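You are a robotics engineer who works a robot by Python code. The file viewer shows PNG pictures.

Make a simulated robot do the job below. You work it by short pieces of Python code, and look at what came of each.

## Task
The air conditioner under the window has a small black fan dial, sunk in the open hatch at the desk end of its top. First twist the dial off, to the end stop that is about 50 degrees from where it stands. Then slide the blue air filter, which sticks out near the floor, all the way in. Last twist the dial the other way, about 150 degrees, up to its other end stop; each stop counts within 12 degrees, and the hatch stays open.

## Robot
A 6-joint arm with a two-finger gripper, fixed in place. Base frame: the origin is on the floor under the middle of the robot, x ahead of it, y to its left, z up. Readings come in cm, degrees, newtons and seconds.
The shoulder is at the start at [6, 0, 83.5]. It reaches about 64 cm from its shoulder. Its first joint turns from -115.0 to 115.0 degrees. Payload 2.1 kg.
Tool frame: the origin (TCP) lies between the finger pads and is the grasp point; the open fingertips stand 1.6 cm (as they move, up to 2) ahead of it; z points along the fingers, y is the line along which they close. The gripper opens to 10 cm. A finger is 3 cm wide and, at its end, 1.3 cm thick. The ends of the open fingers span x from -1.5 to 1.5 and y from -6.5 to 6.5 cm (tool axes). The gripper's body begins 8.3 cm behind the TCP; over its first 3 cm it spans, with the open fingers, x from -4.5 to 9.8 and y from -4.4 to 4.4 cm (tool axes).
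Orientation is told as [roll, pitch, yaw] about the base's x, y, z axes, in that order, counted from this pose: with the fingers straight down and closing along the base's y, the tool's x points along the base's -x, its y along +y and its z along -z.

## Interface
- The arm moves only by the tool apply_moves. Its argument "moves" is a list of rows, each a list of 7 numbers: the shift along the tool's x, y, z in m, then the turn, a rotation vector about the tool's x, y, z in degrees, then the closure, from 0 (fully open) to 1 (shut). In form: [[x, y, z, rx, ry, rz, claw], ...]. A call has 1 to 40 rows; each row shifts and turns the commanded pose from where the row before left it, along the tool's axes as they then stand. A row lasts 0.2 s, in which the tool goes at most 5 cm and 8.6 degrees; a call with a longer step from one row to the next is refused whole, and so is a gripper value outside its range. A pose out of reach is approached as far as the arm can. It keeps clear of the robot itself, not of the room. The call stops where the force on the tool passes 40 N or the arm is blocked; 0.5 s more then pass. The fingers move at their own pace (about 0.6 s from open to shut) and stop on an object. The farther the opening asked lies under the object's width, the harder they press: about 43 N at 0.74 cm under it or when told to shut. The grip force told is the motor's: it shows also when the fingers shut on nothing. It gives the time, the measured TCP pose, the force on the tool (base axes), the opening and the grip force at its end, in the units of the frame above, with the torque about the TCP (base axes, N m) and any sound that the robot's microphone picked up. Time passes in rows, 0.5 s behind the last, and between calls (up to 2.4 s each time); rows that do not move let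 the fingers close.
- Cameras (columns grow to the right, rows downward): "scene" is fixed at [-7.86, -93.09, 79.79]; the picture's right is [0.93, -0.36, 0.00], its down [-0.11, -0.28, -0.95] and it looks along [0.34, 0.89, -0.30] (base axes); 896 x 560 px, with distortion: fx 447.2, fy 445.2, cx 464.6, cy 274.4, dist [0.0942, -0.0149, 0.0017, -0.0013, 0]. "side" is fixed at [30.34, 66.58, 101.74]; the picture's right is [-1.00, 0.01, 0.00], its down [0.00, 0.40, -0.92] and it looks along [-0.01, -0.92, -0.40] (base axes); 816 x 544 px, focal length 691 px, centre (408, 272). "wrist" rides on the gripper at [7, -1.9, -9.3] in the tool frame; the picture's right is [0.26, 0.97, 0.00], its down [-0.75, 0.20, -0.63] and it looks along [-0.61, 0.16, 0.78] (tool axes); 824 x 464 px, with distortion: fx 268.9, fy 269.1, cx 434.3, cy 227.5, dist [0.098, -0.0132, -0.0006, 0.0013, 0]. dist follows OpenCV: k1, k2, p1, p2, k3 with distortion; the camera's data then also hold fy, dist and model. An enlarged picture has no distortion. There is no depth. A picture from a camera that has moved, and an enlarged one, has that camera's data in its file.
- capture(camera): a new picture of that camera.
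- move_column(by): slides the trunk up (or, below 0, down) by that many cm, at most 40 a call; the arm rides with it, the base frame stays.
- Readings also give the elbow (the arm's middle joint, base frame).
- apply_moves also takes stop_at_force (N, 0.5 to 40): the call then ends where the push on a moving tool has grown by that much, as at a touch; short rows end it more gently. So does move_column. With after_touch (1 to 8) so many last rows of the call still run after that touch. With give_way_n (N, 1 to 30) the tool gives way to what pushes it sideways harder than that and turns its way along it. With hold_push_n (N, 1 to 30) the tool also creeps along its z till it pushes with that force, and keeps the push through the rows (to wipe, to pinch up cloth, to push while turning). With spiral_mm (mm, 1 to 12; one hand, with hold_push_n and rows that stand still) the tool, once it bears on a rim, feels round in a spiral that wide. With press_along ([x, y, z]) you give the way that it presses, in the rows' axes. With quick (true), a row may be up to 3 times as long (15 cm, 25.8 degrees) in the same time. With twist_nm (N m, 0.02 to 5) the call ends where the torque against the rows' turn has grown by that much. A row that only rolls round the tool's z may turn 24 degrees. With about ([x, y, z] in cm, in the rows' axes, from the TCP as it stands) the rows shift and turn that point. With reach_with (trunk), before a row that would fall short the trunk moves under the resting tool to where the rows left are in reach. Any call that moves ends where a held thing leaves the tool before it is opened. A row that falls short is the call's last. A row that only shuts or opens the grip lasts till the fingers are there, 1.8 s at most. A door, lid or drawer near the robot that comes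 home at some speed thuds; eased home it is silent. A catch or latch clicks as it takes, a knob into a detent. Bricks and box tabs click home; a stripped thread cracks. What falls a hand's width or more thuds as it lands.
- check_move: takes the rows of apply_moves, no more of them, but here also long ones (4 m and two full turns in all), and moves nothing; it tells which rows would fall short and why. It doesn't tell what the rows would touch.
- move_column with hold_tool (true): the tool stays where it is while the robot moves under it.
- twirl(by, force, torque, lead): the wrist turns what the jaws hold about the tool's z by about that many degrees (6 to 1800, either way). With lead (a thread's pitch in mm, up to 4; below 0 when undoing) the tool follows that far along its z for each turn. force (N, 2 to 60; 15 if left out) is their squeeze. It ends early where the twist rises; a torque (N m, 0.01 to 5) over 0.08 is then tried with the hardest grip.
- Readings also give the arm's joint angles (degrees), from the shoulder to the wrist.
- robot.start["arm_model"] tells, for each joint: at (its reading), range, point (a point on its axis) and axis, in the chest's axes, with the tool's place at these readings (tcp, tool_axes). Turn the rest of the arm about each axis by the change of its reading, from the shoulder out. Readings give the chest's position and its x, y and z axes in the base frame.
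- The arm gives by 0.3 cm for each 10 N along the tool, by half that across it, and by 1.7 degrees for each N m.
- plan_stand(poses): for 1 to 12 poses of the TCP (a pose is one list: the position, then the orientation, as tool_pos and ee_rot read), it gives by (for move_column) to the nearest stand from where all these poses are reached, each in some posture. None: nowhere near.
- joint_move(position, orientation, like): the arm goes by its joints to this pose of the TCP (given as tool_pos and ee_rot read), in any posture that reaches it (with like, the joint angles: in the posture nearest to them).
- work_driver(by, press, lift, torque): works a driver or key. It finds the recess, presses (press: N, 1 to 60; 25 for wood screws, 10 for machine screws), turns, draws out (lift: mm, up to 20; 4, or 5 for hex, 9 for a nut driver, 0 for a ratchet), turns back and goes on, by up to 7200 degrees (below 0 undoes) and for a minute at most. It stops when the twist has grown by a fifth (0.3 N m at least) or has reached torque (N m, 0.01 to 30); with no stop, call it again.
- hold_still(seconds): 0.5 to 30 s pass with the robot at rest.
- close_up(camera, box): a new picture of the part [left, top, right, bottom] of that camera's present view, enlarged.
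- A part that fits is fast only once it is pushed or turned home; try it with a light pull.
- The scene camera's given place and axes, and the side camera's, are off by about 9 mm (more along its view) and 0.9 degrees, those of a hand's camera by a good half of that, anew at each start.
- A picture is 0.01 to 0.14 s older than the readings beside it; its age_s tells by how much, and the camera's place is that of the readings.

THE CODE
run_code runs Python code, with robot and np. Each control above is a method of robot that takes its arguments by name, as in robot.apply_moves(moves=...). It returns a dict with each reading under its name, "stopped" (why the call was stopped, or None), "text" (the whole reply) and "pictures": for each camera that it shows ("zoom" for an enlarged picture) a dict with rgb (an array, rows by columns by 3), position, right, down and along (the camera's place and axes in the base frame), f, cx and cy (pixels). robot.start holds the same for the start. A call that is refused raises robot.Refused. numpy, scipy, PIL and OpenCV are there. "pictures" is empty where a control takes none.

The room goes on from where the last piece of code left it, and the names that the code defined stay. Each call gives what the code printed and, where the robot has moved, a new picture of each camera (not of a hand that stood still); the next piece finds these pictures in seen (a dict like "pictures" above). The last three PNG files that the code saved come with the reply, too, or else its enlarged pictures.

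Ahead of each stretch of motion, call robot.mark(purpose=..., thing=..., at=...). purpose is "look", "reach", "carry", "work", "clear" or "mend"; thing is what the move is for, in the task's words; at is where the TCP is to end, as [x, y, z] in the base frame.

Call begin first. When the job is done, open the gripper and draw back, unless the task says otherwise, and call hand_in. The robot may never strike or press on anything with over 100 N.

Request:
begin()

```text
The code runs in /workdir/runs/start0.
time: 0.0
tool_pos: [23.14, -22.35, 91.43]
ee_rot: [0.0, 0.0, 0.0]
force: [0.4, -0.6, 0.3]
torque: [0.0, -0.01, -0.02]
gripper_width: 10.0
grasp_force: 0.1
joint angles: [52.4, 21.5, 0.0, 45.3, 0.0, 113.1, -52.4]
elbow: [12.61, -8.53, 102.69]
trunk travel left (down, up): [-47.0, 52.0]
chest position: [0.01, -0.0, 83.47]
chest axes: [[1.0, 0.0, 0.0], [0.0, 1.0, 0.0], [0.0, 0.0, 1.0]]
at 0 s; pictures: scene, wrist, side
```

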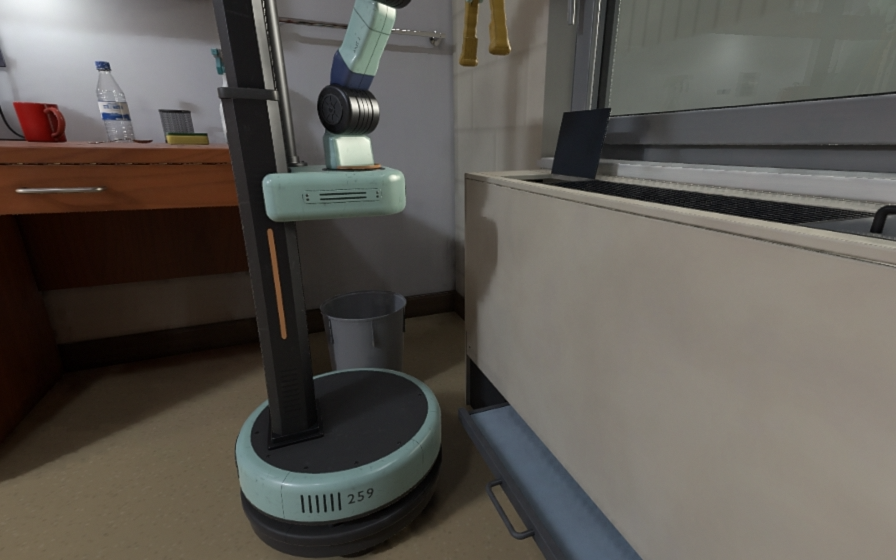

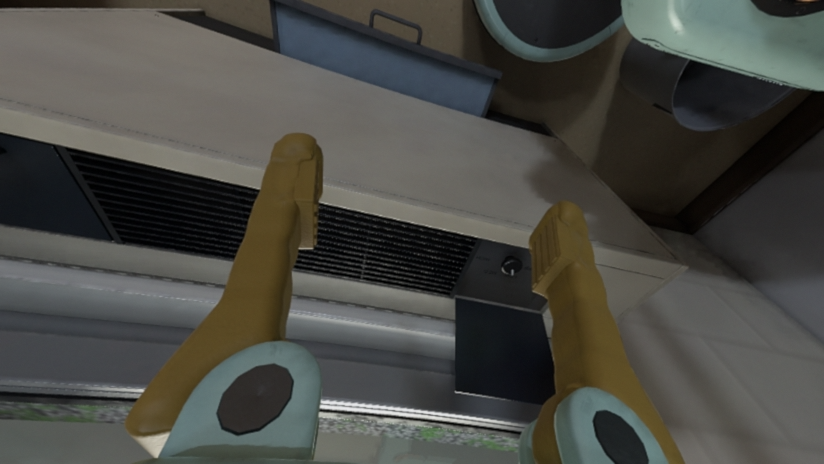

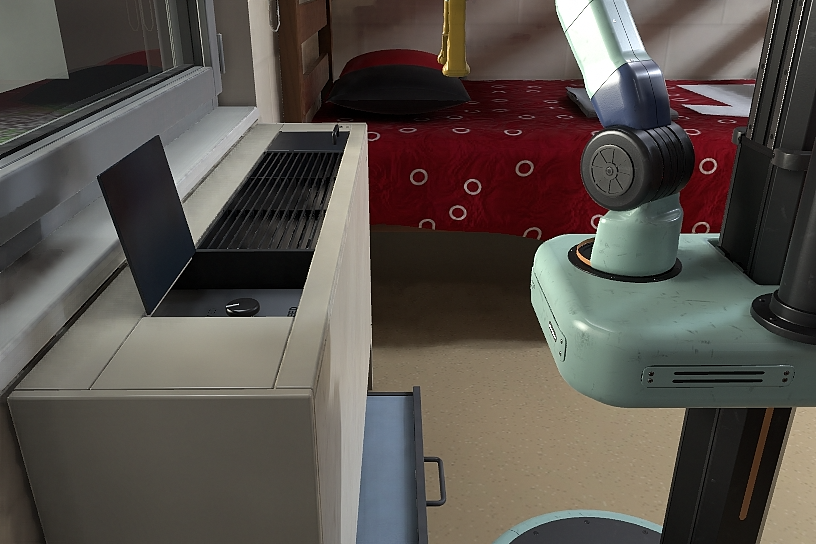

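```python
import json
s=robot.start
print({k:v for k,v in s.items() if k not in('pictures',)})
for k,p in s['pictures'].items():
    print(k,{a:b for a,b in p.items() if a!='rgb'})
z1=robot.close_up(camera='side',box=[160,250,320,350])
z2=robot.close_up(camera='wrist',box=[450,225,570,315])
print(z1['text']);print({a:b for a,b in z1['pictures']['zoom'].items() if a!='rgb'})
print({a:b for a,b in z2['pictures']['zoom'].items() if a!='rgb'})
```

```text
{'stopped': None, 'text': 'time: 0.0\ntool_pos: [23.14, -22.35, 91.43]\nee_rot: [0.0, 0.0, 0.0]\nforce: [0.4, -0.6, 0.3]\ntorque: [0.0, -0.01, -0.02]\ngripper_width: 10.0\ngrasp_force: 0.1\njoint angles: [52.4, 21.5, 0.0, 45.3, 0.0, 113.1, -52.4]\nelbow: [12.61, -8.53, 102.69]\ntrunk travel left (down, up): [-47.0, 52.0]\nchest position: [0.01, -0.0, 83.47]\nchest axes: [[1.0, 0.0, 0.0], [0.0, 1.0, 0.0], [0.0, 0.0, 1.0]]', 'time': 0.0, 'tool_pos': [23.14, -22.35, 91.43], 'ee_rot': [0.0, 0.0, 0.0], 'force': [0.4, -0.6, 0.3], 'torque': [0.0, -0.01, -0.02], 'gripper_width': 10.0, 'grasp_force': 0.1, 'joint angles': [52.4, 21.5, 0.0, 45.3, 0.0, 113.1, -52.4], 'elbow': [12.61, -8.53, 102.69], 'trunk travel left (down, up)': [-47.0, 52.0], 'chest position': [0.01, -0.0, 83.47], 'chest axes': [[1.0, 0.0, 0.0], [0.0, 1.0, 0.0], [0.0, 0.0, 1.0]], 'arm_model': {'at': [52.36, 21.52, 0.0, 45.33, 0.0, 113.15, -52.36], 'range': [[-112.0, 112.0], [-18.0, 155.0], [0.0, 0.0], [2.0, 147.0], [-164.0, 164.0], [-115.0, 115.0], [-172.0, 172.0]], 'point': [[6.0, 0.0, -10.0], [6.0, 0.0, 0.0], [7.47, -1.91, 6.1], [12.6, -8.56, 19.22], [15.5, -12.32, 24.52], [23.2, -22.3, 29.91], [23.2, -22.3, 22.91]], 'axis': [[0.0, 0.0, -1.0], [0.7919, 0.6107, 0.0], [0.0, 0.0, 0.0], [0.7919, 0.6107, 0.0], [0.5615, -0.7281, 0.3932], [0.7919, 0.6107, 0.0], [0.0, -0.0001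, -1.0]], 'slides': [False, False, False, False, False, False, False], 'tcp': [23.2, -22.3, 7.91], 'tool_axes': [[-1.0, 0.0001, 0.0], [0.0001, 1.0, -0.0001], [0.0, -0.0001, -1.0]]}}
scene {'position': array([ -7.86, -93.09,  79.79]), 'right': array([ 0.9333, -0.3591,  0.    ]), 'down': array([-0.1082, -0.2812, -0.9535]), 'along': array([ 0.3424,  0.8899, -0.3013]), 'f': 447.2, 'cx': 464.6, 'cy': 274.4, 'fy': 445.2, 'dist': array([ 0.0942, -0.0149,  0.0017, -0.0013,  0.    ]), 'model': 'radial', 'age_s': 0.038}
wrist {'position': array([ 16.17, -24.07, 100.64]), 'right': array([-2.562e-01,  9.666e-01, -4.000e-04]), 'down': array([0.751 , 0.1994, 0.6296]), 'along': array([ 0.6086,  0.1609, -0.777 ]), 'f': 268.9, 'cx': 434.3, 'cy': 227.5, 'fy': 269.1, 'dist': array([ 0.098 , -0.0132, -0.0006,  0.0013,  0.    ]), 'model': 'radial', 'age_s': 0.026}
side {'position': array([ 30.34,  66.58, 101.74]), 'right': array([-1.    ,  0.0089,  0.    ]), 'down': array([ 0.0036,  0.4005, -0.9163]), 'along': array([-0.0082, -0.9162, -0.4006]), 'f': 691.3, 'cx': 408.0, 'cy': 272.0, 'age_s': 0.082}
5.10 times; it has an f, cx and cy of its own
{'position': array([ 30.34,  66.58, 101.74]), 'right': array([-1.    ,  0.0089,  0.    ]), 'down': array([ 0.0036,  0.4005, -0.9163]), 'along': array([-0.0082, -0.9162, -0.4006]), 'f': 3525.4, 'cx': 1264.8, 'cy': 129.2, 'age_s': 0.082}
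{'position': array([ 16.17, -24.07, 100.64]), 'right': array([-2.562e-01,  9.666e-01, -4.000e-04]), 'down': array([0.751 , 0.1994, 0.6296]), 'along': array([ 0.6086,  0.1609, -0.777 ]), 'f': 1388.9, 'cx': 29.8, 'cy': 12.8, 'age_s': 0.026}
at 0 s; pictures: 002_zoom.png, 003_zoom.png
```

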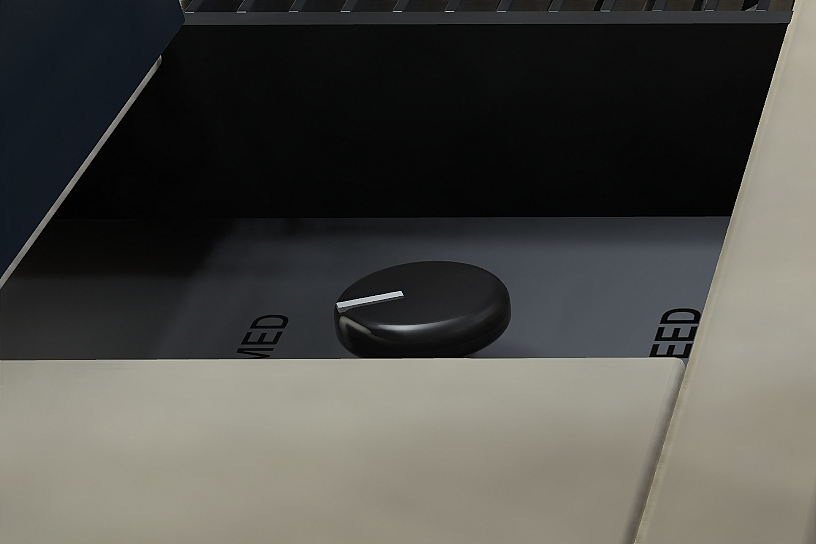

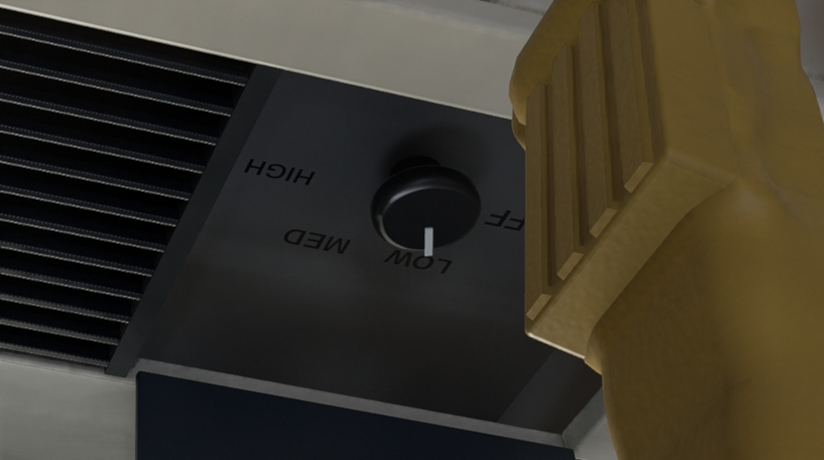

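```python
import cv2
from PIL import Image
from scipy.spatial.transform import Rotation as Rot
np.set_printoptions(precision=2,suppress=True)
def ray(p,u,v):
    f=p['f'];fy=p.get('fy',f)
    if p.get('dist') is not None:
        K=np.array([[f,0,p['cx']],[0,fy,p['cy']],[0,0,1.]])
        x,y=cv2.undistortPointsIter(np.array([[[u,v]]],float),K,np.array(p['dist'],float),None,None,(3,100,1e-9))[0,0] if hasattr(cv2,'undistortPointsIter') else cv2.undistortPoints(np.array([[[u,v]]],float),K,np.array(p['dist'],float))[0,0]
    else:
        x=(u-p['cx'])/f;y=(v-p['cy'])/fy
    d=np.array(p['right'])*x+np.array(p['down'])*y+np.array(p['along'])
    return np.array(p['position'],float),d/np.linalg.norm(d)
def tri(*rays):
    A=np.zeros((3,3));b=np.zeros(3)
    for o,d in rays:
        M=np.eye(3)-np.outer(d,d);A+=M;b+=M@o
    X=np.linalg.solve(A,b)
    return X,[round(float(np.linalg.norm(np.cross(X-o,d))),2) for o,d in rays]
def onplane(r,ax,val):
    o,d=r;return o+d*(val-o[ax])/d[ax]
def proj(p,X):
    X=np.array(X,float)-p['position'];x=X@p['right'];y=X@p['down'];z=X@p['along'];x/=z;y/=z
    if p.get('dist') is not None:
        k1,k2,p1,p2,k3=p['dist'];r2=x*x+y*y;k=1+k1*r2+k2*r2*r2+k3*r2**3
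        x,y=x*k+2*p1*x*y+p2*(r2+2*x*x),y*k+p1*(r2+2*y*y)+2*p2*x*y
    return np.array([p['f']*x+p['cx'],p.get('fy',p['f'])*y+p['cy']])
S0=s['pictures']['side'];W0=s['pictures']['wrist'];C0=s['pictures']['scene']
zs=z1['pictures']['zoom'];zw=z2['pictures']['zoom']
print('ptr inner',tri(ray(zs,402,294),ray(zw,429,229)))
print('ptr outer',tri(ray(zs,338,305),ray(zw,429,255)))
print('center',tri(ray(zs,423,294),ray(zw,428,218)))
print('lid top far',tri(ray(S0,159,135),ray(W0,455,391)))
print('lid bot far',tri(ray(S0,196,251),ray(W0,456,297)))
print('AC corner',tri(ray(S0,313,391),ray(W0,688,267),ray(C0,465,174)))
print('filter corner',tri(ray(S0,417,387),ray(W0,501,73),ray(C0,461,409)))
print('handle +y outer',tri(ray(W0,421,27),ray(C0,490,487)), tri(ray(S0,443,503),ray(W0,421,27),ray(C0,490,487)))
print('handle -y outer',tri(ray(W0,373,12),ray(C0,517,536)), tri(ray(S0,441,460),ray(W0,373,12),ray(C0,517,536)))
z3=robot.close_up(camera='side',box=[330,370,510,544])
z4=robot.close_up(camera='wrist',box=[260,0,520,140])
z5=robot.close_up(camera='scene',box=[420,380,680,560])
```

```text
ptr inner (array([47.97, -1.38, 68.  ]), [0.34, 0.34])
ptr outer (array([49.21, -0.8 , 68.02]), [0.35, 0.35])
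center (array([47.57, -1.58, 67.9 ]), [0.35, 0.35])
lid top far (array([ 57.26, -10.18,  84.7 ]), [0.22, 0.22])
lid bot far (array([54.63, -9.94, 70.8 ]), [0.38, 0.38])
AC corner (array([36.87, 20.5 , 70.49]), [0.97, 0.49, 1.38])
filter corner (array([ 23.35, -17.83,  37.35]), [9.27, 9.29, 11.04])
handle +y outer (array([ 22.83, -26.19,  12.27]), [0.43, 0.43]) (array([ 22.65, -27.52,  15.02]), [1.41, 1.6, 1.12])
handle -y outer (array([ 22.93, -38.13,  12.51]), [0.09, 0.09]) (array([ 22.64, -39.09,  15.09]), [1.29, 1.39, 1.04])
at 0 s; pictures: 004_zoom.png, 005_zoom.png, 006_zoom.png
```

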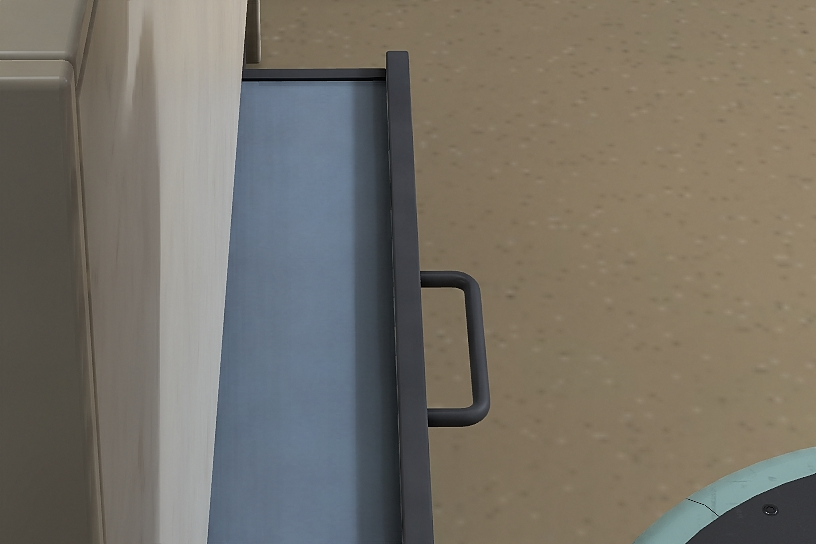

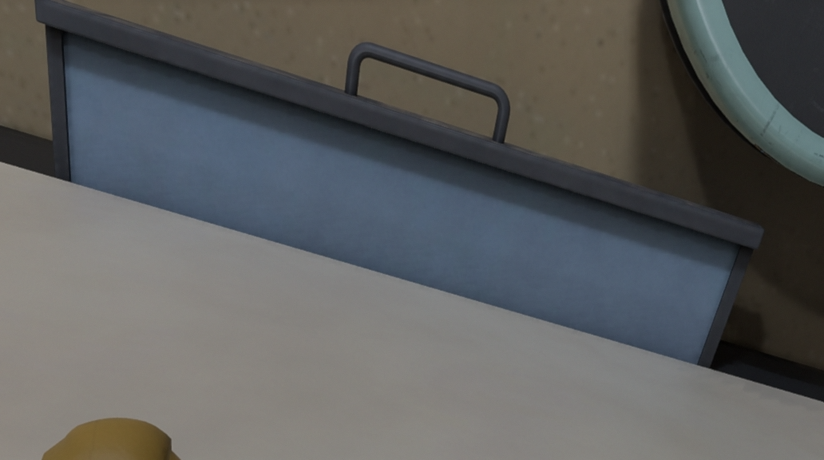

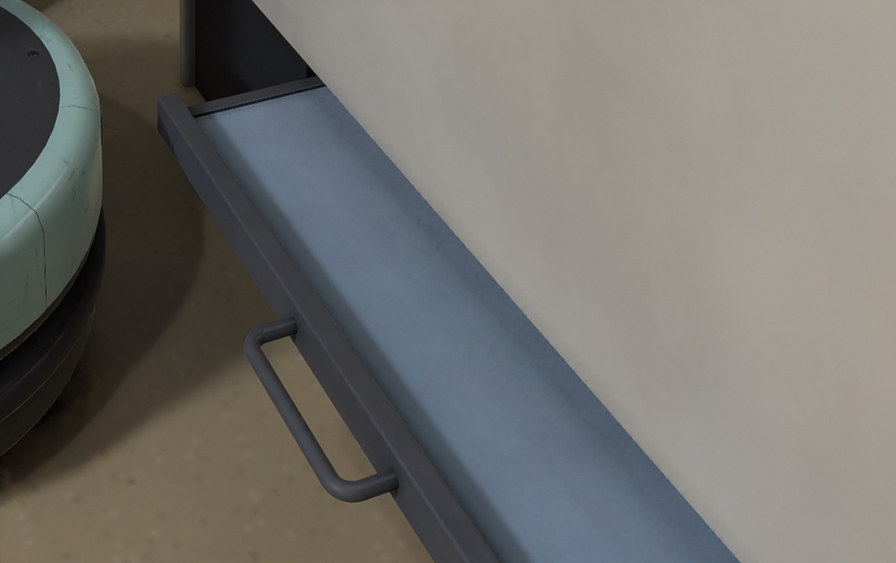

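```python
zs2=z3['pictures']['zoom'];zw2=z4['pictures']['zoom'];zc2=z5['pictures']['zoom']
print('handle +y root',tri(ray(zs2,428,418),ray(zw2,499,141),ray(zc2,294,327)),tri(ray(zw2,499,141),ray(zc2,294,327)))
print('handle +y corner',tri(ray(zs2,479,413),ray(zw2,501,94),ray(zc2,252,343)),tri(ray(zw2,501,94),ray(zc2,252,343)))
print('handle -y corner',tri(ray(zs2,469,282),ray(zw2,359,49),ray(zc2,345,490)),tri(ray(zw2,359,49),ray(zc2,345,490)))
print('front +y top outer',tri(ray(zw2,763,229),ray(zc2,158,97)))
print('front +y top inner',tri(ray(zw2,757,248),ray(zc2,177,94)))
print('front -y top inner',tri(ray(zw2,37,21),ray(zs2,387,52)))
z6=robot.close_up(camera='scene',box=[440,90,680,240])
z7=robot.close_up(camera='side',box=[70,120,400,340])
z8=robot.close_up(camera='scene',box=[420,320,580,440])
```

```text
handle +y root (array([ 25.59, -27.23,  15.11]), [1.43, 1.42, 1.25]) (array([ 25.88, -25.87,  12.29]), [0.01, 0.01])
handle +y corner (array([ 22.6 , -27.68,  15.14]), [1.42, 1.33, 1.16]) (array([ 22.7 , -26.43,  12.58]), [0.03, 0.03])
handle -y corner (array([ 22.74, -39.03,  15.08]), [1.38, 1.42, 1.02]) (array([ 22.91, -38.08,  12.56]), [0.22, 0.22])
front +y top outer (array([25.84, -2.08, 14.05]), [0.27, 0.27])
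front +y top inner (array([27.42, -1.96, 13.85]), [0.23, 0.23])
front -y top inner (array([ 27.32, -59.79,  19.35]), [0.77, 0.77])
at 0 s; pictures: 007_zoom.png, 008_zoom.png, 009_zoom.png
```

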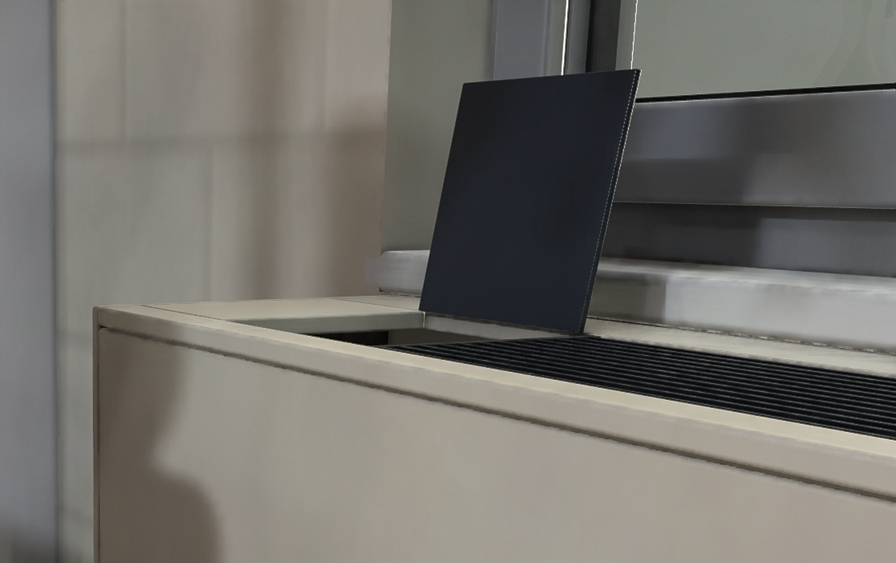

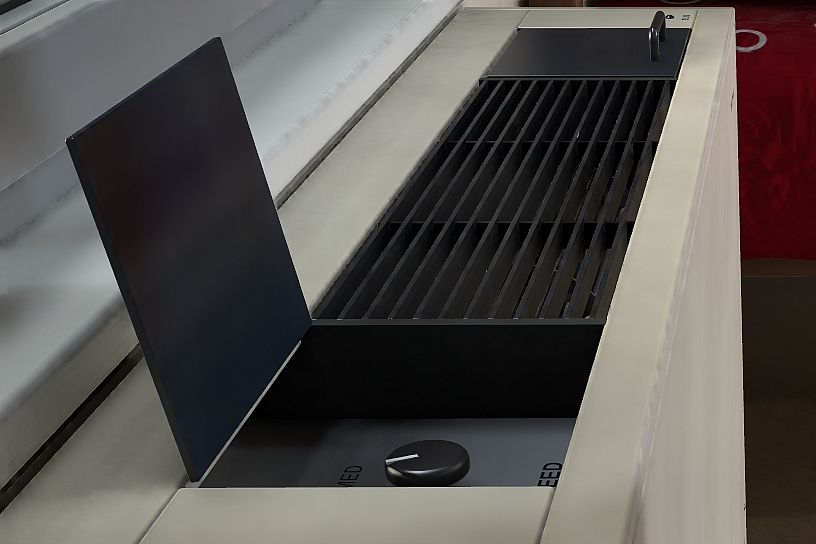

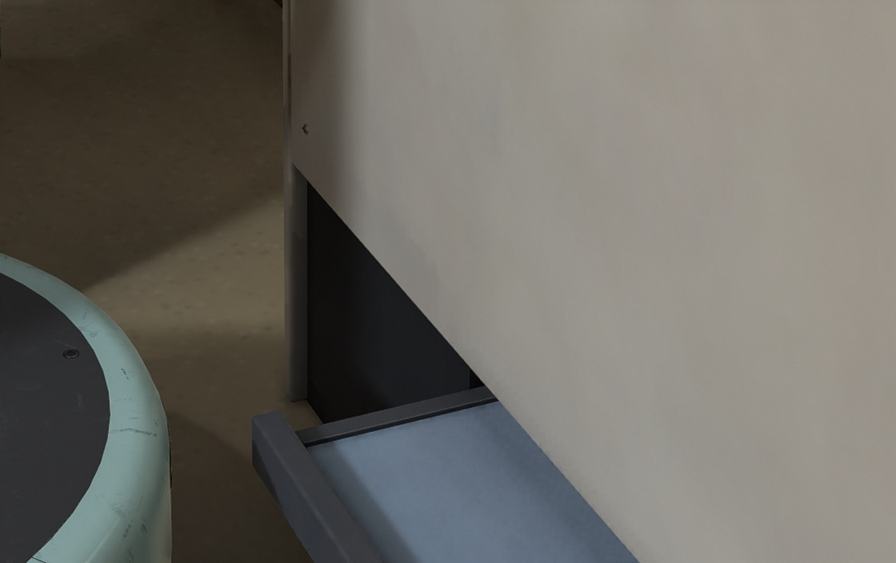

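```python
from scipy.optimize import least_squares
zc3=z6['pictures']['zoom'];zs3=z7['pictures']['zoom'];zc4=z8['pictures']['zoom']
R0=np.diag([-1.,1,-1])
def Rof(rpy): return Rot.from_euler('xyz',rpy,degrees=True).as_matrix()@R0
def rpyof(R): return Rot.from_matrix(R@R0.T).as_euler('xyz',degrees=True)
def corr(p,d):
    # d: 3 shift, 3 rot(deg) in camera axes
    M=np.array([p['right'],p['down'],p['along']],float).T
    U,_,V=np.linalg.svd(M);M=U@V
    q=dict(p);q['position']=p['position']+M@d[:3]
    M2=M@Rot.from_rotvec(d[3:],degrees=True).as_matrix()
    q['right'],q['down'],q['along']=M2.T
    return q
obs={
'ptr_in':[('s',zs,402,293),('w',zw,429,229)],
'ptr_out':[('s',zs,337,304),('w',zw,429,256)],
'lid_top_m':[('s',zs3,218,37),('w',W0,455,391),('c',zc3,636,69)],
'lid_top_p':[('s',zs3,72,137),('c',zc3,463,84)],
'lid_bot_m':[('s',zs3,311,321),('w',zw,137,372),('c',zc3,580,334)],
'lid_bot_p':[('s',zs3,197,482),('c',zc3,419,311)],
'ac_corner':[('s',S0,313,391),('w',W0,688,267),('c',zc3,95,307)],
'h_root_p':[('s',zs2,428,418),('w',zw2,499,141),('c',zc2,294,327)],
'h_cor_p':[('s',zs2,479,413),('w',zw2,501,94),('c',zc2,252,343)],
'h_cor_m':[('s',zs2,469,282),('w',zw2,359,49),('c',zc2,345,490)],
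'f_p_out':[('w',zw2,763,229),('c',zc2,158,97)],
'f_p_in':[('w',zw2,757,248),('c',zc2,177,94)],
'f_m_in':[('w',zw2,37,21),('s',zs2,387,52)],
}
def BA(obs,extra=None):
    names=list(obs)
    X0=np.array([tri(*[ray(p,u,v) for c,p,u,v in obs[n]])[0] for n in names])
    idx={'s':0,'c':1,'w':2}
    sig=np.array([[.5,.5,.9,.55,.55,.55]]*2+[[.3,.3,.5,.3,.3,.3]])
    def res(x):
        D=x[:18].reshape(3,6);X=x[18:].reshape(-1,3);r=list((D/sig).ravel())
        for n,P in zip(names,X):
            for c,p,u,v in obs[n]:
                e=(proj(corr(p,D[idx[c]]),P)-[u,v])
                r+=list(e/max(1.0,p['f']*0.0012))
        if extra: r+=extra(dict(zip(names,X)))
        return np.array(r)
    o=least_squares(res,np.r_[np.zeros(18),X0.ravel()])
    D=o.x[:18].reshape(3,6);X=dict(zip(names,o.x[18:].reshape(-1,3)))
    print('cost',o.cost);print(D)
    for n in names: print(n,X[n])
    return D,X
ex=lambda X:[(X['f_p_in'][2]-X['f_m_in'][2])/.2,(X['lid_top_m'][2]-X['lid_top_p'][2])/.1,(X['lid_bot_m'][2]-X['lid_bot_p'][2])/.1]
D,X=BA(obs,ex)
cs=lambda p:corr(p,D[0]);cc=lambda p:corr(p,D[1]);cw=lambda p:corr(p,D[2])
zt=X['ac_corner'][2]
for n,(u,v) in dict(hatch_front_p=(556,488),hatch_front_m=(606,323),hatch_back_p=(200,488),ac_far=(735,8)).items(): print(n,onplane(ray(cs(zs3),u,v),2,zt))
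print('front panel bottom',onplane(ray(cc(zc4),294,163),0,X['ac_corner'][0]),onplane(ray(cc(zc4),638,562),0,X['ac_corner'][0]), 'foot',onplane(ray(cc(zc4),288,402),2,0))
zd=X['ptr_in'][2]-.5
print('dial l/r',onplane(ray(cs(zs),334,312),2,zd),onplane(ray(cs(zs),511,305),2,zd))
```

```text
cost 11.049407079825613
[[ 0.27  0.26 -1.04 -0.28  0.31  0.26]
 [-0.14 -0.06  1.59  0.48  0.55  0.52]
 [-0.34  0.04 -0.16  0.13 -0.25 -0.44]]
ptr_in [47.92 -1.67 67.46]
ptr_out [49.2  -1.08 67.49]
lid_top_m [ 57.09 -10.46  84.57]
lid_top_p [57.1   6.49 84.61]
lid_bot_m [ 54.66 -10.44  70.46]
lid_bot_p [54.69  6.58 70.47]
ac_corner [37.09 20.31 70.48]
h_root_p [ 25.57 -26.9   15.28]
h_cor_p [ 22.52 -27.38  15.41]
h_cor_m [ 22.62 -38.66  15.41]
f_p_out [25.66 -3.94 17.03]
f_p_in [27.17 -3.8  16.8 ]
f_m_in [ 27.08 -61.98  16.77]
hatch_front_p [40.27  7.42 70.48]
hatch_front_m [40.15 -9.92 70.48]
hatch_back_p [54.38  7.14 70.48]
ac_far [ 36.68 -83.75  70.48]
front panel bottom [37.09 18.99 18.16] [ 37.09 -22.16  17.87] foot [37.3  20.75  0.  ]
dial l/r [49.49 -1.78 66.96] [45.66 -2.04 66.96]
at 0 s; pictures: none, as the robot has not moved
```

```python
am=s['arm_model']
def fk(q,h=83.47):
    T=np.eye(4);pts=[]
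    for i in range(7):
        p=np.array(am['point'][i]);a=np.array(am['axis'][i])
        pts.append((T@np.r_[p,1])[:3]+[0,0,h])
        if np.linalg.norm(a)==0: continue
        R=Rot.from_rotvec(a/np.linalg.norm(a)*(q[i]-am['at'][i]),degrees=True).as_matrix()
        M=np.eye(4);M[:3,:3]=R;M[:3,3]=p-R@p;T=T@M
    return (T@np.r_[am['tcp'],1])[:3]+[0,0,h],T[:3,:3]@np.array(am['tool_axes']).T,pts
def ik(P,R,h,q0):
    ii=[0,1,3,4,5,6];rg=np.array(am['range'])[ii]
    def f(x):
        q=np.zeros(7);q[ii]=x;p,r,_=fk(q,h)
        return np.r_[p-P,Rot.from_matrix(r@R.T).as_rotvec(degrees=True)*.3]
    o=least_squares(f,np.clip(np.array(q0)[ii],rg[:,0]+.01,rg[:,1]-.01),bounds=(rg[:,0],rg[:,1]))
    q=np.zeros(7);q[ii]=o.x;return q,round(float(np.linalg.norm(o.fun)),2)
print('hatch floor',onplane(ray(cs(zs3),420,418),1,-9.9))
q0=s['joint angles']
for h in (83.5,88,90,92):
    for z in (76,73,67):
        print(h,z,ik(np.array([47.5,-1.8,z]),Rof([0,0,25]),h,q0))
print(robot.plan_stand(poses=[[47.5,-1.8,75,0,0,25],[47.5,-1.8,66.8,0,0,25],[47.5,-1.8,66.8,0,0,80],[47.5,-1.8,66.8,0,0,-80]])['text'])
for pit in (-30,-45):
  print(robot.plan_stand(poses=[[19,-33,18,0,pit,0],[22.5,-33,15.4,0,pit,0],[35,-33,15.4,0,pit,0]])['text'])
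  for h in (37,42,47):
    for x in (19,35):
        print(pit,h,x,ik(np.array([x,-33,15.4]),Rof([0,pit,0]),h,q0))
print(Rof([0,-45,0]))
```

```text
hatch floor [49.71 -9.9  65.45]
83.5 76 (array([  2.49,  62.52,   0.  ,  16.32,   0.  ,  98.6 , -27.49]), 0.99)
83.5 73 (array([  2.49,  66.55,   0.  ,  16.32,   0.  ,  96.05, -27.49]), 0.42)
83.5 67 (array([  2.49,  65.91,   0.  ,  34.46,   0.  ,  79.63, -27.49]), 0.0)
88 76 (array([  2.49,  68.58,   0.  ,  16.32,   0.  ,  94.63, -27.49]), 0.18)
88 73 (array([  2.49,  65.97,   0.  ,  30.12,   0.  ,  83.91, -27.49]), 0.0)
88 67 (array([  2.49,  69.55,   0.  ,  39.72,   0.  ,  70.73, -27.49]), 0.0)
90 76 (array([  2.49,  66.97,   0.  ,  25.27,   0.  ,  87.77, -27.49]), 0.0)
90 73 (array([  2.49,  66.09,   0.  ,  35.51,   0.  ,  78.41, -27.49]), 0.0)
90 67 (array([  2.49,  72.31,   0.  ,  39.72,   0.  ,  67.97, -27.49]), 0.0)
92 76 (array([  2.49,  65.82,   0.  ,  33.25,   0.  ,  80.94, -27.49]), 0.0)
92 73 (array([  2.49,  67.43,   0.  ,  38.4 ,   0.  ,  74.17, -27.49]), 0.0)
92 67 (array([  2.49,  75.7 ,   0.  ,  38.4 ,   0.  ,  65.91, -27.49]), 0.0)
by: None
by: -40.0
-30 37 19 (array([  86.53,   49.73,    0.  ,   93.6 ,   45.36,   44.55, -121.82]), 0.0)
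-30 37 35 (array([ 61.39,  59.8 ,   0.  ,  71.14,  41.44,  41.56, -91.25]), 0.0)
-30 42 19 (array([  86.53,   59.74,    0.  ,   90.28,   50.84,   40.07, -129.22]), 0.0)
-30 42 35 (array([ 61.39,  69.2 ,   0.  ,  67.1 ,  45.91,  37.68, -97.06]), 0.0)
-30 47 19 (array([  86.53,   70.86,    0.  ,   83.49,   55.14,   37.46, -134.74]), 0.0)
-30 47 35 (array([  61.39,   80.53,    0.  ,   58.24,   48.33,   36.  , -100.07]), 0.0)
by: -40.0
-45 37 19 (array([  94.43,   56.68,    0.  ,   91.47,   59.24,   55.13, -140.11]), 0.0)
-45 37 35 (array([  67.84,   61.56,    0.  ,   79.57,   70.18,   44.12, -123.39]), 0.0)
-45 42 19 (array([  94.43,   67.47,    0.  ,   85.75,   62.47,   52.66, -145.59]), 0.0)
-45 42 35 (array([  67.84,   72.13,    0.  ,   73.28,   74.49,   42.82, -129.33]), 0.0)
-45 47 19 (array([  94.43,   79.39,    0.  ,   76.18,   64.12,   51.6 , -148.26]), 0.0)
-45 47 35 (array([  67.84,   84.41,    0.  ,   62.22,   75.77,   42.5 , -131.07]), 0.0)
[[-0.71  0.    0.71]
 [ 0.    1.    0.  ]
 [-0.71  0.   -0.71]]
at 0 s; pictures: scene, wrist, side
```

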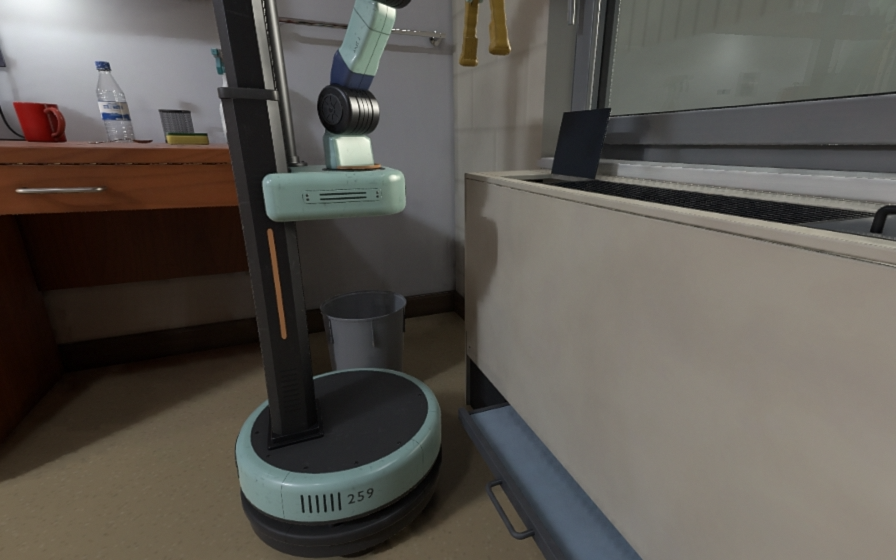

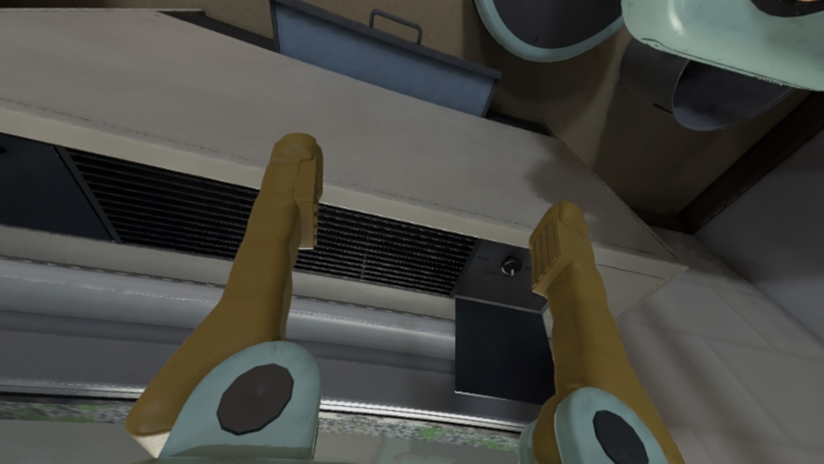

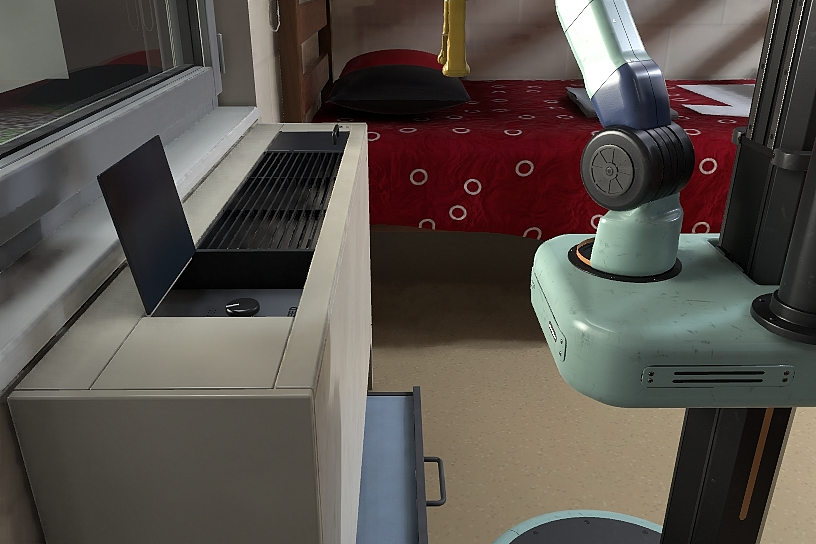

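```python
def rows_from(poses,P,R,claws):
    rows=[]
    if np.isscalar(claws): claws=[claws]*len(poses)
    for (p,r),c in zip(poses,claws):
        d=R.T@(np.array(p)-P)/100;rv=Rot.from_matrix(R.T@r).as_rotvec(degrees=True)
        rows.append([*map(float,d),*map(float,rv),float(c)]);P=np.array(p,float);R=r
    return rows
Pc=np.array(s['tool_pos']);Rc=Rof(s['ee_rot'])
for pose in ([47.5,-1.8,67.2,0,0,25],[47.5,-1.8,72,0,0,25],[47.0,-1.8,67.2,0,0,25],[46.5,-1.8,67.2,0,0,25],[46,-1.8,67.2,0,0,25],[47.5,-1.8,67.2,0,-2,0],[47.5,-1.8,67.2,0,-4,0],[47.5,-1.8,67.2,0,-6,0]):
    print(pose,robot.plan_stand(poses=[pose])['text'], '|', robot.check_move(moves=rows_from([(pose[:3],Rof(pose[3:]))],Pc,Rc,0.35))['text'])
```

```text
[47.5, -1.8, 67.2, 0, 0, 25] by: None | every row is in reach
[47.5, -1.8, 72, 0, 0, 25] by: None | would fall short: row 1 (row 1: the arm is stretched; short by 0.8 cm and 0.0 degrees; the last pose is in reach with the trunk moved by 5.0 cm; with reach_with the robot looks for a place from which the rows are in reach)
[47.0, -1.8, 67.2, 0, 0, 25] by: None | every row is in reach
[46.5, -1.8, 67.2, 0, 0, 25] by: None | every row is in reach
[46, -1.8, 67.2, 0, 0, 25] by: 10.0 | every row is in reach
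[47.5, -1.8, 67.2, 0, -2, 0] by: None | every row is in reach
[47.5, -1.8, 67.2, 0, -4, 0] by: 10.0 | every row is in reach
[47.5, -1.8, 67.2, 0, -6, 0] by: 0.0 | every row is in reach
at 0 s; pictures: scene, wrist, side
```

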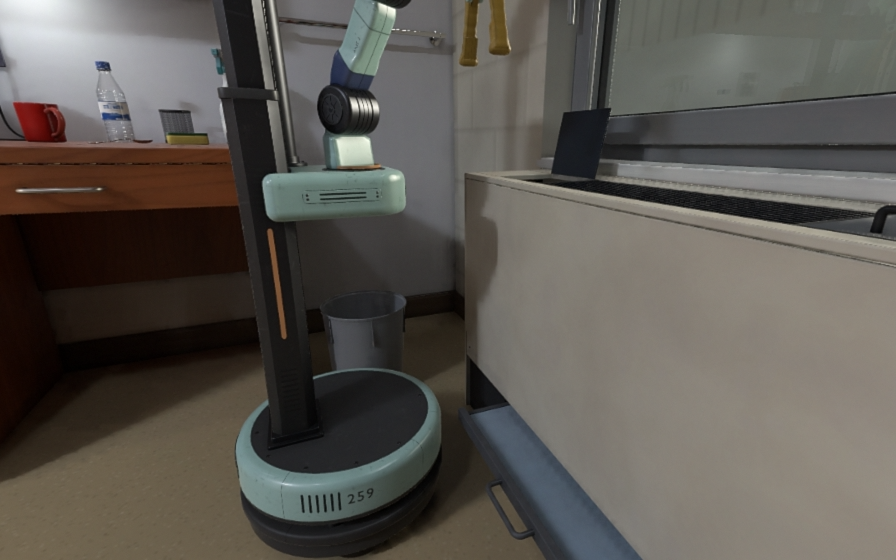

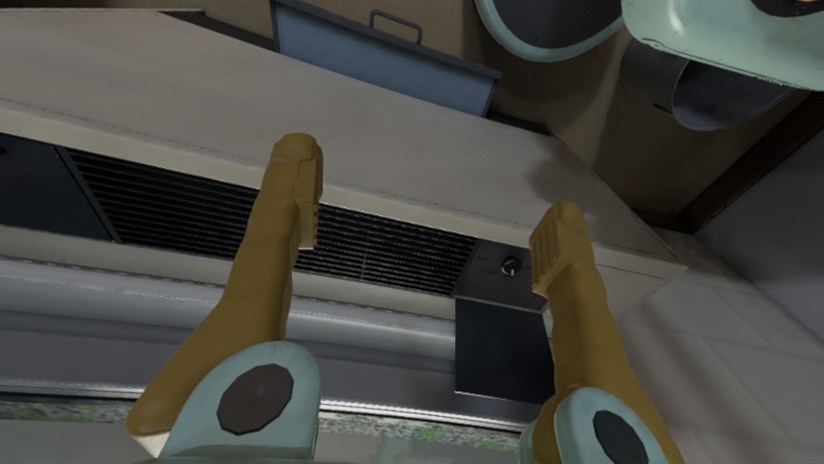

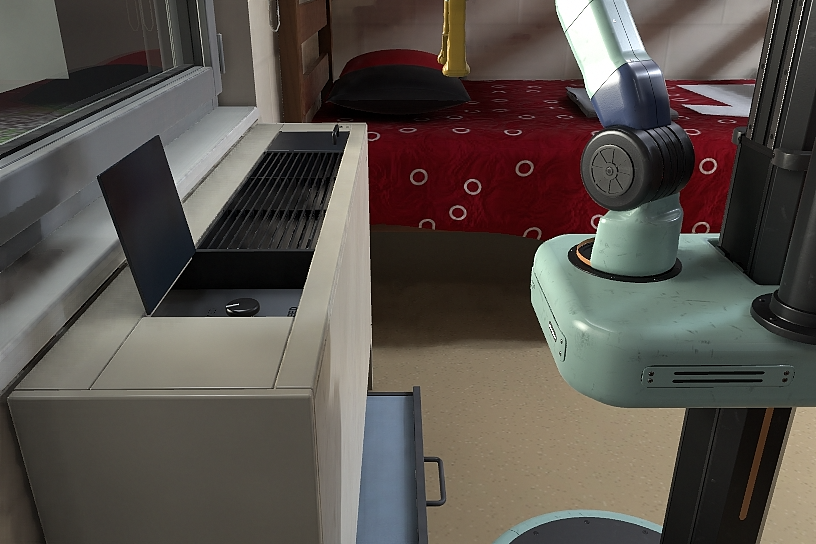

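```python
from math import comb
last=s
def brief(r):
    global last;last=r
    print(r['text'])
def cur(): return np.array(last['tool_pos'],float),Rof(last['ee_rot'])
def bez(pts,t):
    n=len(pts)-1;return sum(comb(n,i)*t**i*(1-t)**(n-i)*np.array(p,float) for i,p in enumerate(pts))
def slerp(Ra,Rb,t): return Ra@Rot.from_rotvec(Rot.from_matrix(Ra.T@Rb).as_rotvec()*t).as_matrix()
def ease(t): return t*t*(3-2*t)
def curve(pts,Ra,Rb,n):
    tt=np.linspace(0,1,400);PP=np.array([bez(pts,t) for t in tt]);L=np.r_[0,np.cumsum(np.linalg.norm(np.diff(PP,axis=0),axis=1))]
    out=[]
    for i in range(1,n+1):
        e=ease(i/n);t=np.interp(e*L[-1],L,tt) if L[-1]>1e-6 else e
        out.append((bez(pts,t),slerp(Ra,Rb,e)))
    return out
robot.mark(purpose='reach',thing='fan dial',at=[47.5,-1.8,67.3])
brief(robot.move_column(by=7,hold_tool=True))
P,R=cur()
path=curve([P,[44,-3.5,84],[47.2,-1.8,73]],R,Rof([0,0,0]),15)
rows=rows_from(path,P,R,np.linspace(0,.35,15))
c=robot.check_move(moves=rows);print(c['text'])
if 'every row' in c['text']: brief(robot.apply_moves(moves=rows))
```

```text
time: 1.6
tool_pos: [23.22, -22.21, 91.34]
ee_rot: [0.0, 0.0, 0.0]
force: [0.3, 0.5, -0.1]
torque: [-0.02, 0.0, 0.03]
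gripper_width: 10.0
grasp_force: 0.0
joint angles: [52.4, 13.3, 0.0, 78.7, 0.0, 88.1, -52.4]
elbow: [11.0, -6.08, 110.86]
trunk travel left (down, up): [-54.0, 45.0]
chest position: [0.06, -0.07, 90.57]
chest axes: [[1.0, 0.0, 0.0], [0.0, 1.0, 0.0], [0.0, 0.0, 1.0]]
every row is in reach
time: 5.2
tool_pos: [47.01, -1.72, 73.0]
ee_rot: [-0.1, 0.0, 0.0]
force: [-0.8, 0.0, -0.6]
torque: [0.0, 0.02, -0.04]
gripper_width: 6.47
grasp_force: 0.0
joint angles: [2.5, 63.5, 0.0, 41.8, 0.0, 74.6, -2.6]
elbow: [26.96, -1.11, 97.6]
joints allow a turn about the tool's z of: [170.0, -170.0]
trunk travel left (down, up): [-54.0, 45.0]
chest position: [0.06, -0.06, 90.56]
chest axes: [[1.0, 0.0, -0.0001], [0.0, 1.0, -0.0001], [0.0001, 0.0001, 1.0]]
at 5 s; pictures: scene, wrist, side
```

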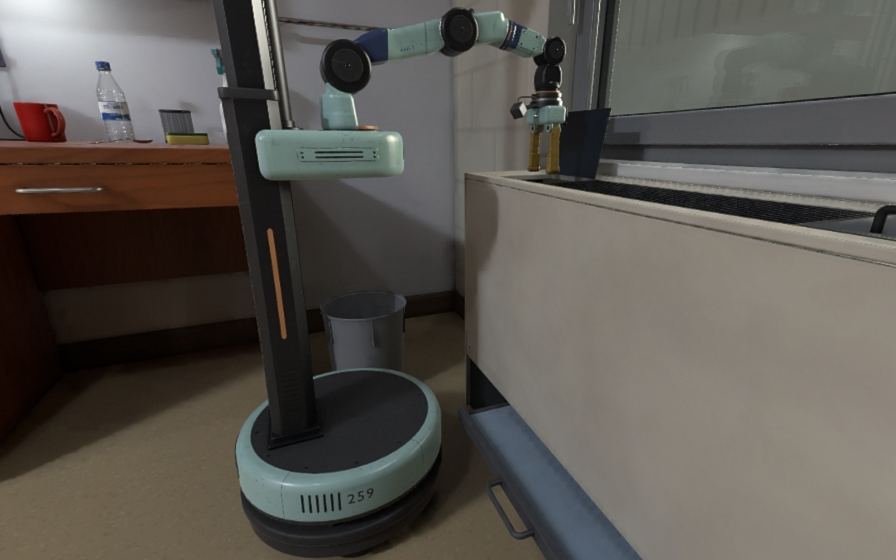

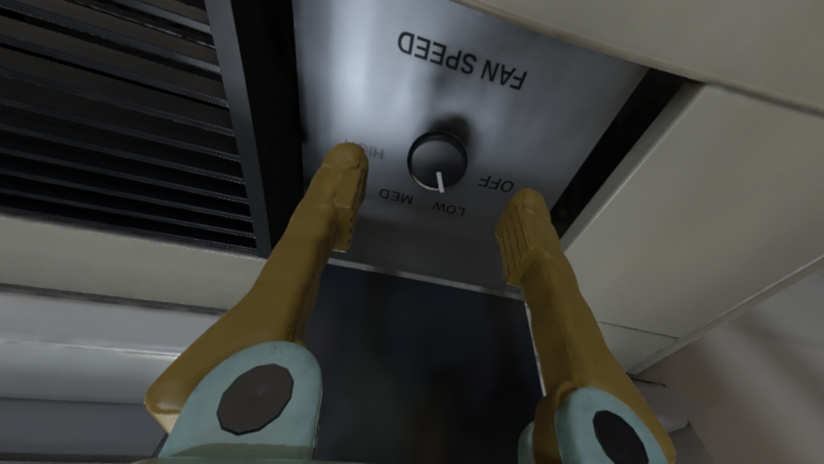

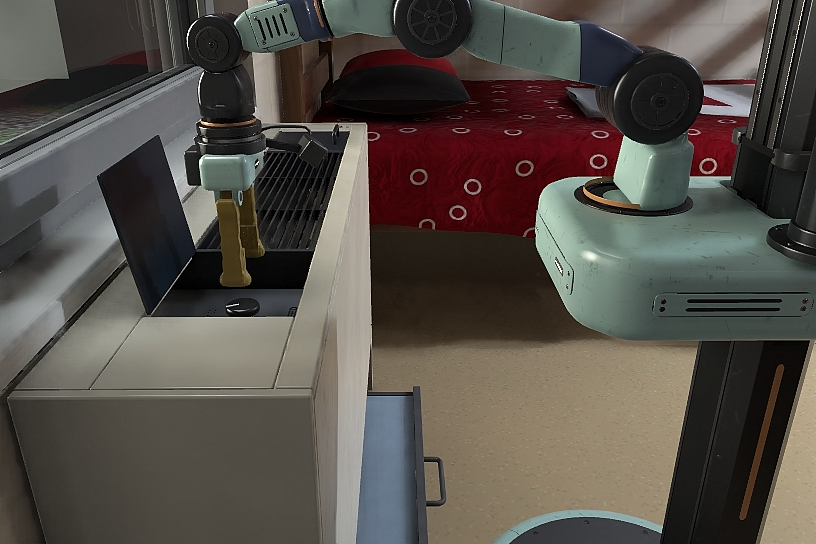

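```python
W1=seen['wrist'];S1=seen['side'];C1=seen['scene'];pose1=cur()
zw4=robot.close_up(camera='wrist',box=[350,110,528,225])['pictures']['zoom']
zs4=robot.close_up(camera='side',box=[160,225,310,325])['pictures']['zoom']
zc5=robot.close_up(camera='scene',box=[470,90,630,190])['pictures']['zoom']
```

```text
at 5 s; pictures: 035_zoom.png, 036_zoom.png, 037_zoom.png
```

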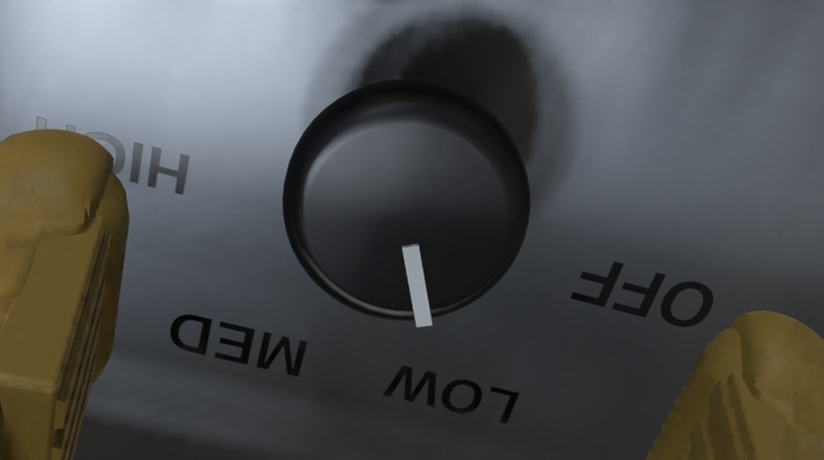

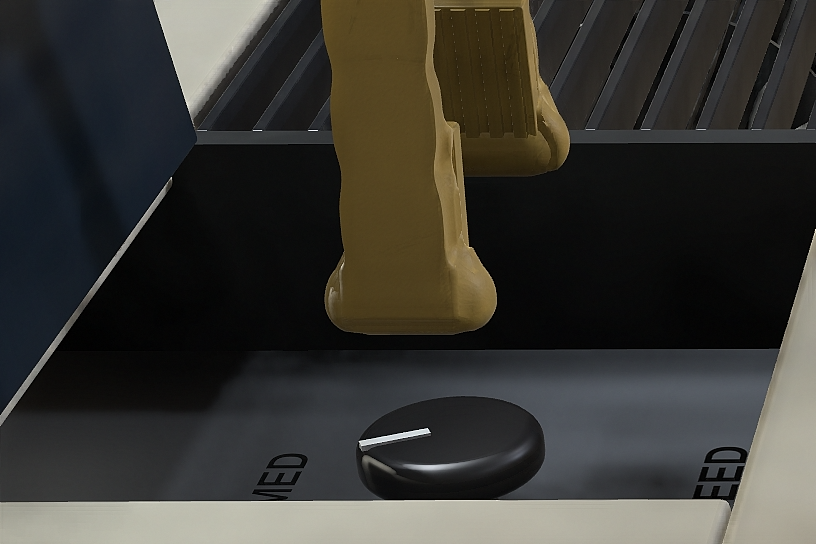

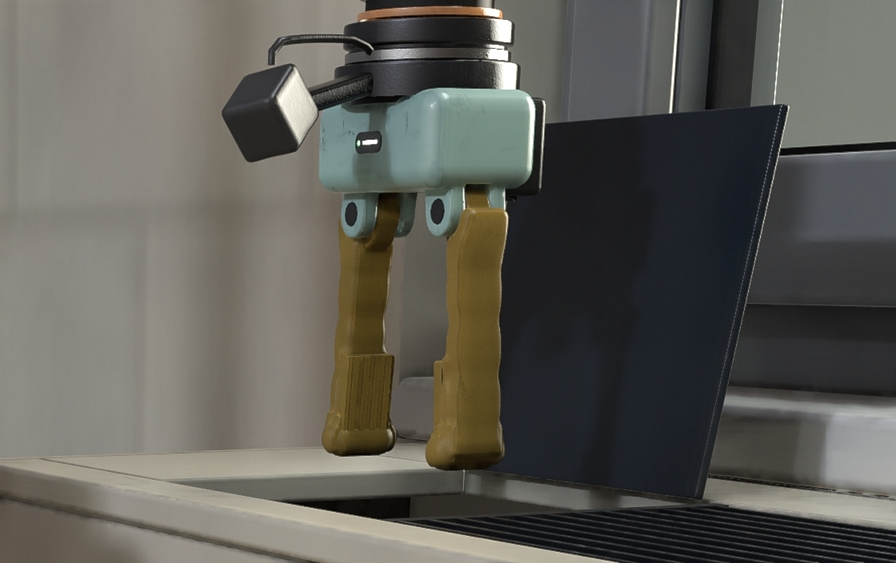

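```python
obs['ptr_in']=[('s',zs,402,292),('w',zw,429,229),('w',zw4,410.5,246)]
obs['ptr_out']=[('s',zs,337,304),('w',zw,429,256),('w',zw4,424,326)]
obs['D']=[('w',zw,295,237),('w',zw4,187,332),('s',zs,269,321)]
obs['E']=[('w',zw,316,241),('w',zw4,233,343),('s',zs,264,338)]
obs['O']=[('w',zw,427,263),('w',zw4,461,396)]
obs['H']=[('w',zw,305,177),('w',zw4,168,170)]
obs['tip_p']=[('s',zs4,411,322),('c',zc5,358,454)]
obs['tip_m']=[('s',zs4,491,168),('c',zc5,465,468)]
def ex(X):
    r=[(X['f_p_in'][2]-X['f_m_in'][2])/.2,(X['lid_top_m'][2]-X['lid_top_p'][2])/.1,(X['lid_bot_m'][2]-X['lid_bot_p'][2])/.1]
    m=(X['tip_p']+X['tip_m'])/2-(pose1[0]+[0,0,-1.85])
    return r+list(m/np.array([.08,.15,.2]))
D,X=BA(obs,ex)
zt=X['ptr_in'][2]
pts=[(283,205),(530,205),(405,78),(385,320),(320,113),(493,112),(490,283),(320,287)]
def circ(Q):
    Q=np.array(Q)[:,:2];A=np.c_[2*Q,np.ones(len(Q))];c=np.linalg.lstsq(A,(Q**2).sum(1),rcond=None)[0]
    return c[:2],np.sqrt(c[2]+c[:2]@c[:2])
for dz in (.4,.6,.8): print(dz,circ([onplane(ray(cw(zw4),*p),2,zt-dz) for p in pts]))
d=X['ptr_out']-X['ptr_in'];print('pointer',np.degrees(np.arctan2(d[1],d[0])))
print('side l/r',onplane(ray(cs(zs4),356,452),1,-1.8),onplane(ray(cs(zs4),545,445),1,-1.8))
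print('pad ends',onplane(ray(cc(zc5),366,430),1,1.5),onplane(ray(cc(zc5),370,355),1,1.5))
```

```text
cost 15.220105842174503
[[ 0.32  0.53 -0.66 -0.3   0.28  0.04]
 [-0.13 -0.02  2.09  0.4   0.47  0.6 ]
 [-0.16  0.19  0.39  0.49 -0.16 -0.56]]
ptr_in [47.79 -1.52 67.16]
ptr_out [49.06 -0.94 67.17]
lid_top_m [ 56.98 -10.24  84.15]
lid_top_p [56.97  6.62 84.2 ]
lid_bot_m [ 54.52 -10.22  70.11]
lid_bot_p [54.53  6.7  70.12]
ac_corner [37.   20.26 70.16]
h_root_p [ 25.42 -26.72  15.22]
h_cor_p [ 22.39 -27.21  15.36]
h_cor_m [ 22.51 -38.45  15.36]
f_p_out [25.47 -3.86 16.95]
f_p_in [26.98 -3.71 16.71]
f_m_in [ 27.03 -61.69  16.68]
D [51.65 -4.67 64.9 ]
E [51.64 -3.82 64.92]
O [51.46  0.52 65.18]
H [48.66 -5.45 64.84]
tip_p [46.97  2.18 71.28]
tip_m [47.02 -5.75 71.2 ]
0.4 (array([47.39, -1.71]), np.float64(1.9017142520455588))
0.6 (array([47.48, -1.69]), np.float64(1.9264164856480148))
0.8 (array([47.57, -1.66]), np.float64(1.9511187192512653))
pointer 24.64917875571812
side l/r [49.41 -1.8  66.53] [45.53 -1.8  66.67]
pad ends [46.9   1.5  72.25] [46.96  1.5  75.2 ]
at 5 s; pictures: none, as the robot has not moved
```

```python
Pcmd=np.array([47.2,-1.8,73.]);Rcmd=Rof([0,0,0])
P,R=cur()
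robot.mark(purpose='reach',thing='fan dial',at=[47.45,-1.7,67.3])
path=curve([P,[47.45,-1.7,70],[47.45,-1.7,67.3]],R,Rof([0,0,0]),7)
rows=rows_from(path,P,R,np.linspace(.35,.45,7))
c=robot.check_move(moves=rows);print(c['text'])
if 'every row' in c['text']: brief(robot.apply_moves(moves=rows,stop_at_force=6))
```

```text
every row is in reach
time: 8.2
tool_pos: [47.59, -1.91, 67.36]
ee_rot: [-0.2, 0.1, 0.0]
force: [0.0, 0.0, 0.6]
torque: [0.02, -0.03, -0.02]
gripper_width: 5.49
grasp_force: 0.0
joint angles: [2.5, 73.7, 0.0, 37.1, -0.1, 69.3, -2.6]
elbow: [27.67, -1.14, 93.56]
joints allow a turn about the tool's z of: [170.0, -170.0]
trunk travel left (down, up): [-54.0, 45.0]
chest position: [0.07, -0.06, 90.56]
chest axes: [[1.0, 0.0, -0.0001], [0.0, 1.0, -0.0001], [0.0001, 0.0001, 1.0]]
at 8 s; pictures: scene, wrist, side
```

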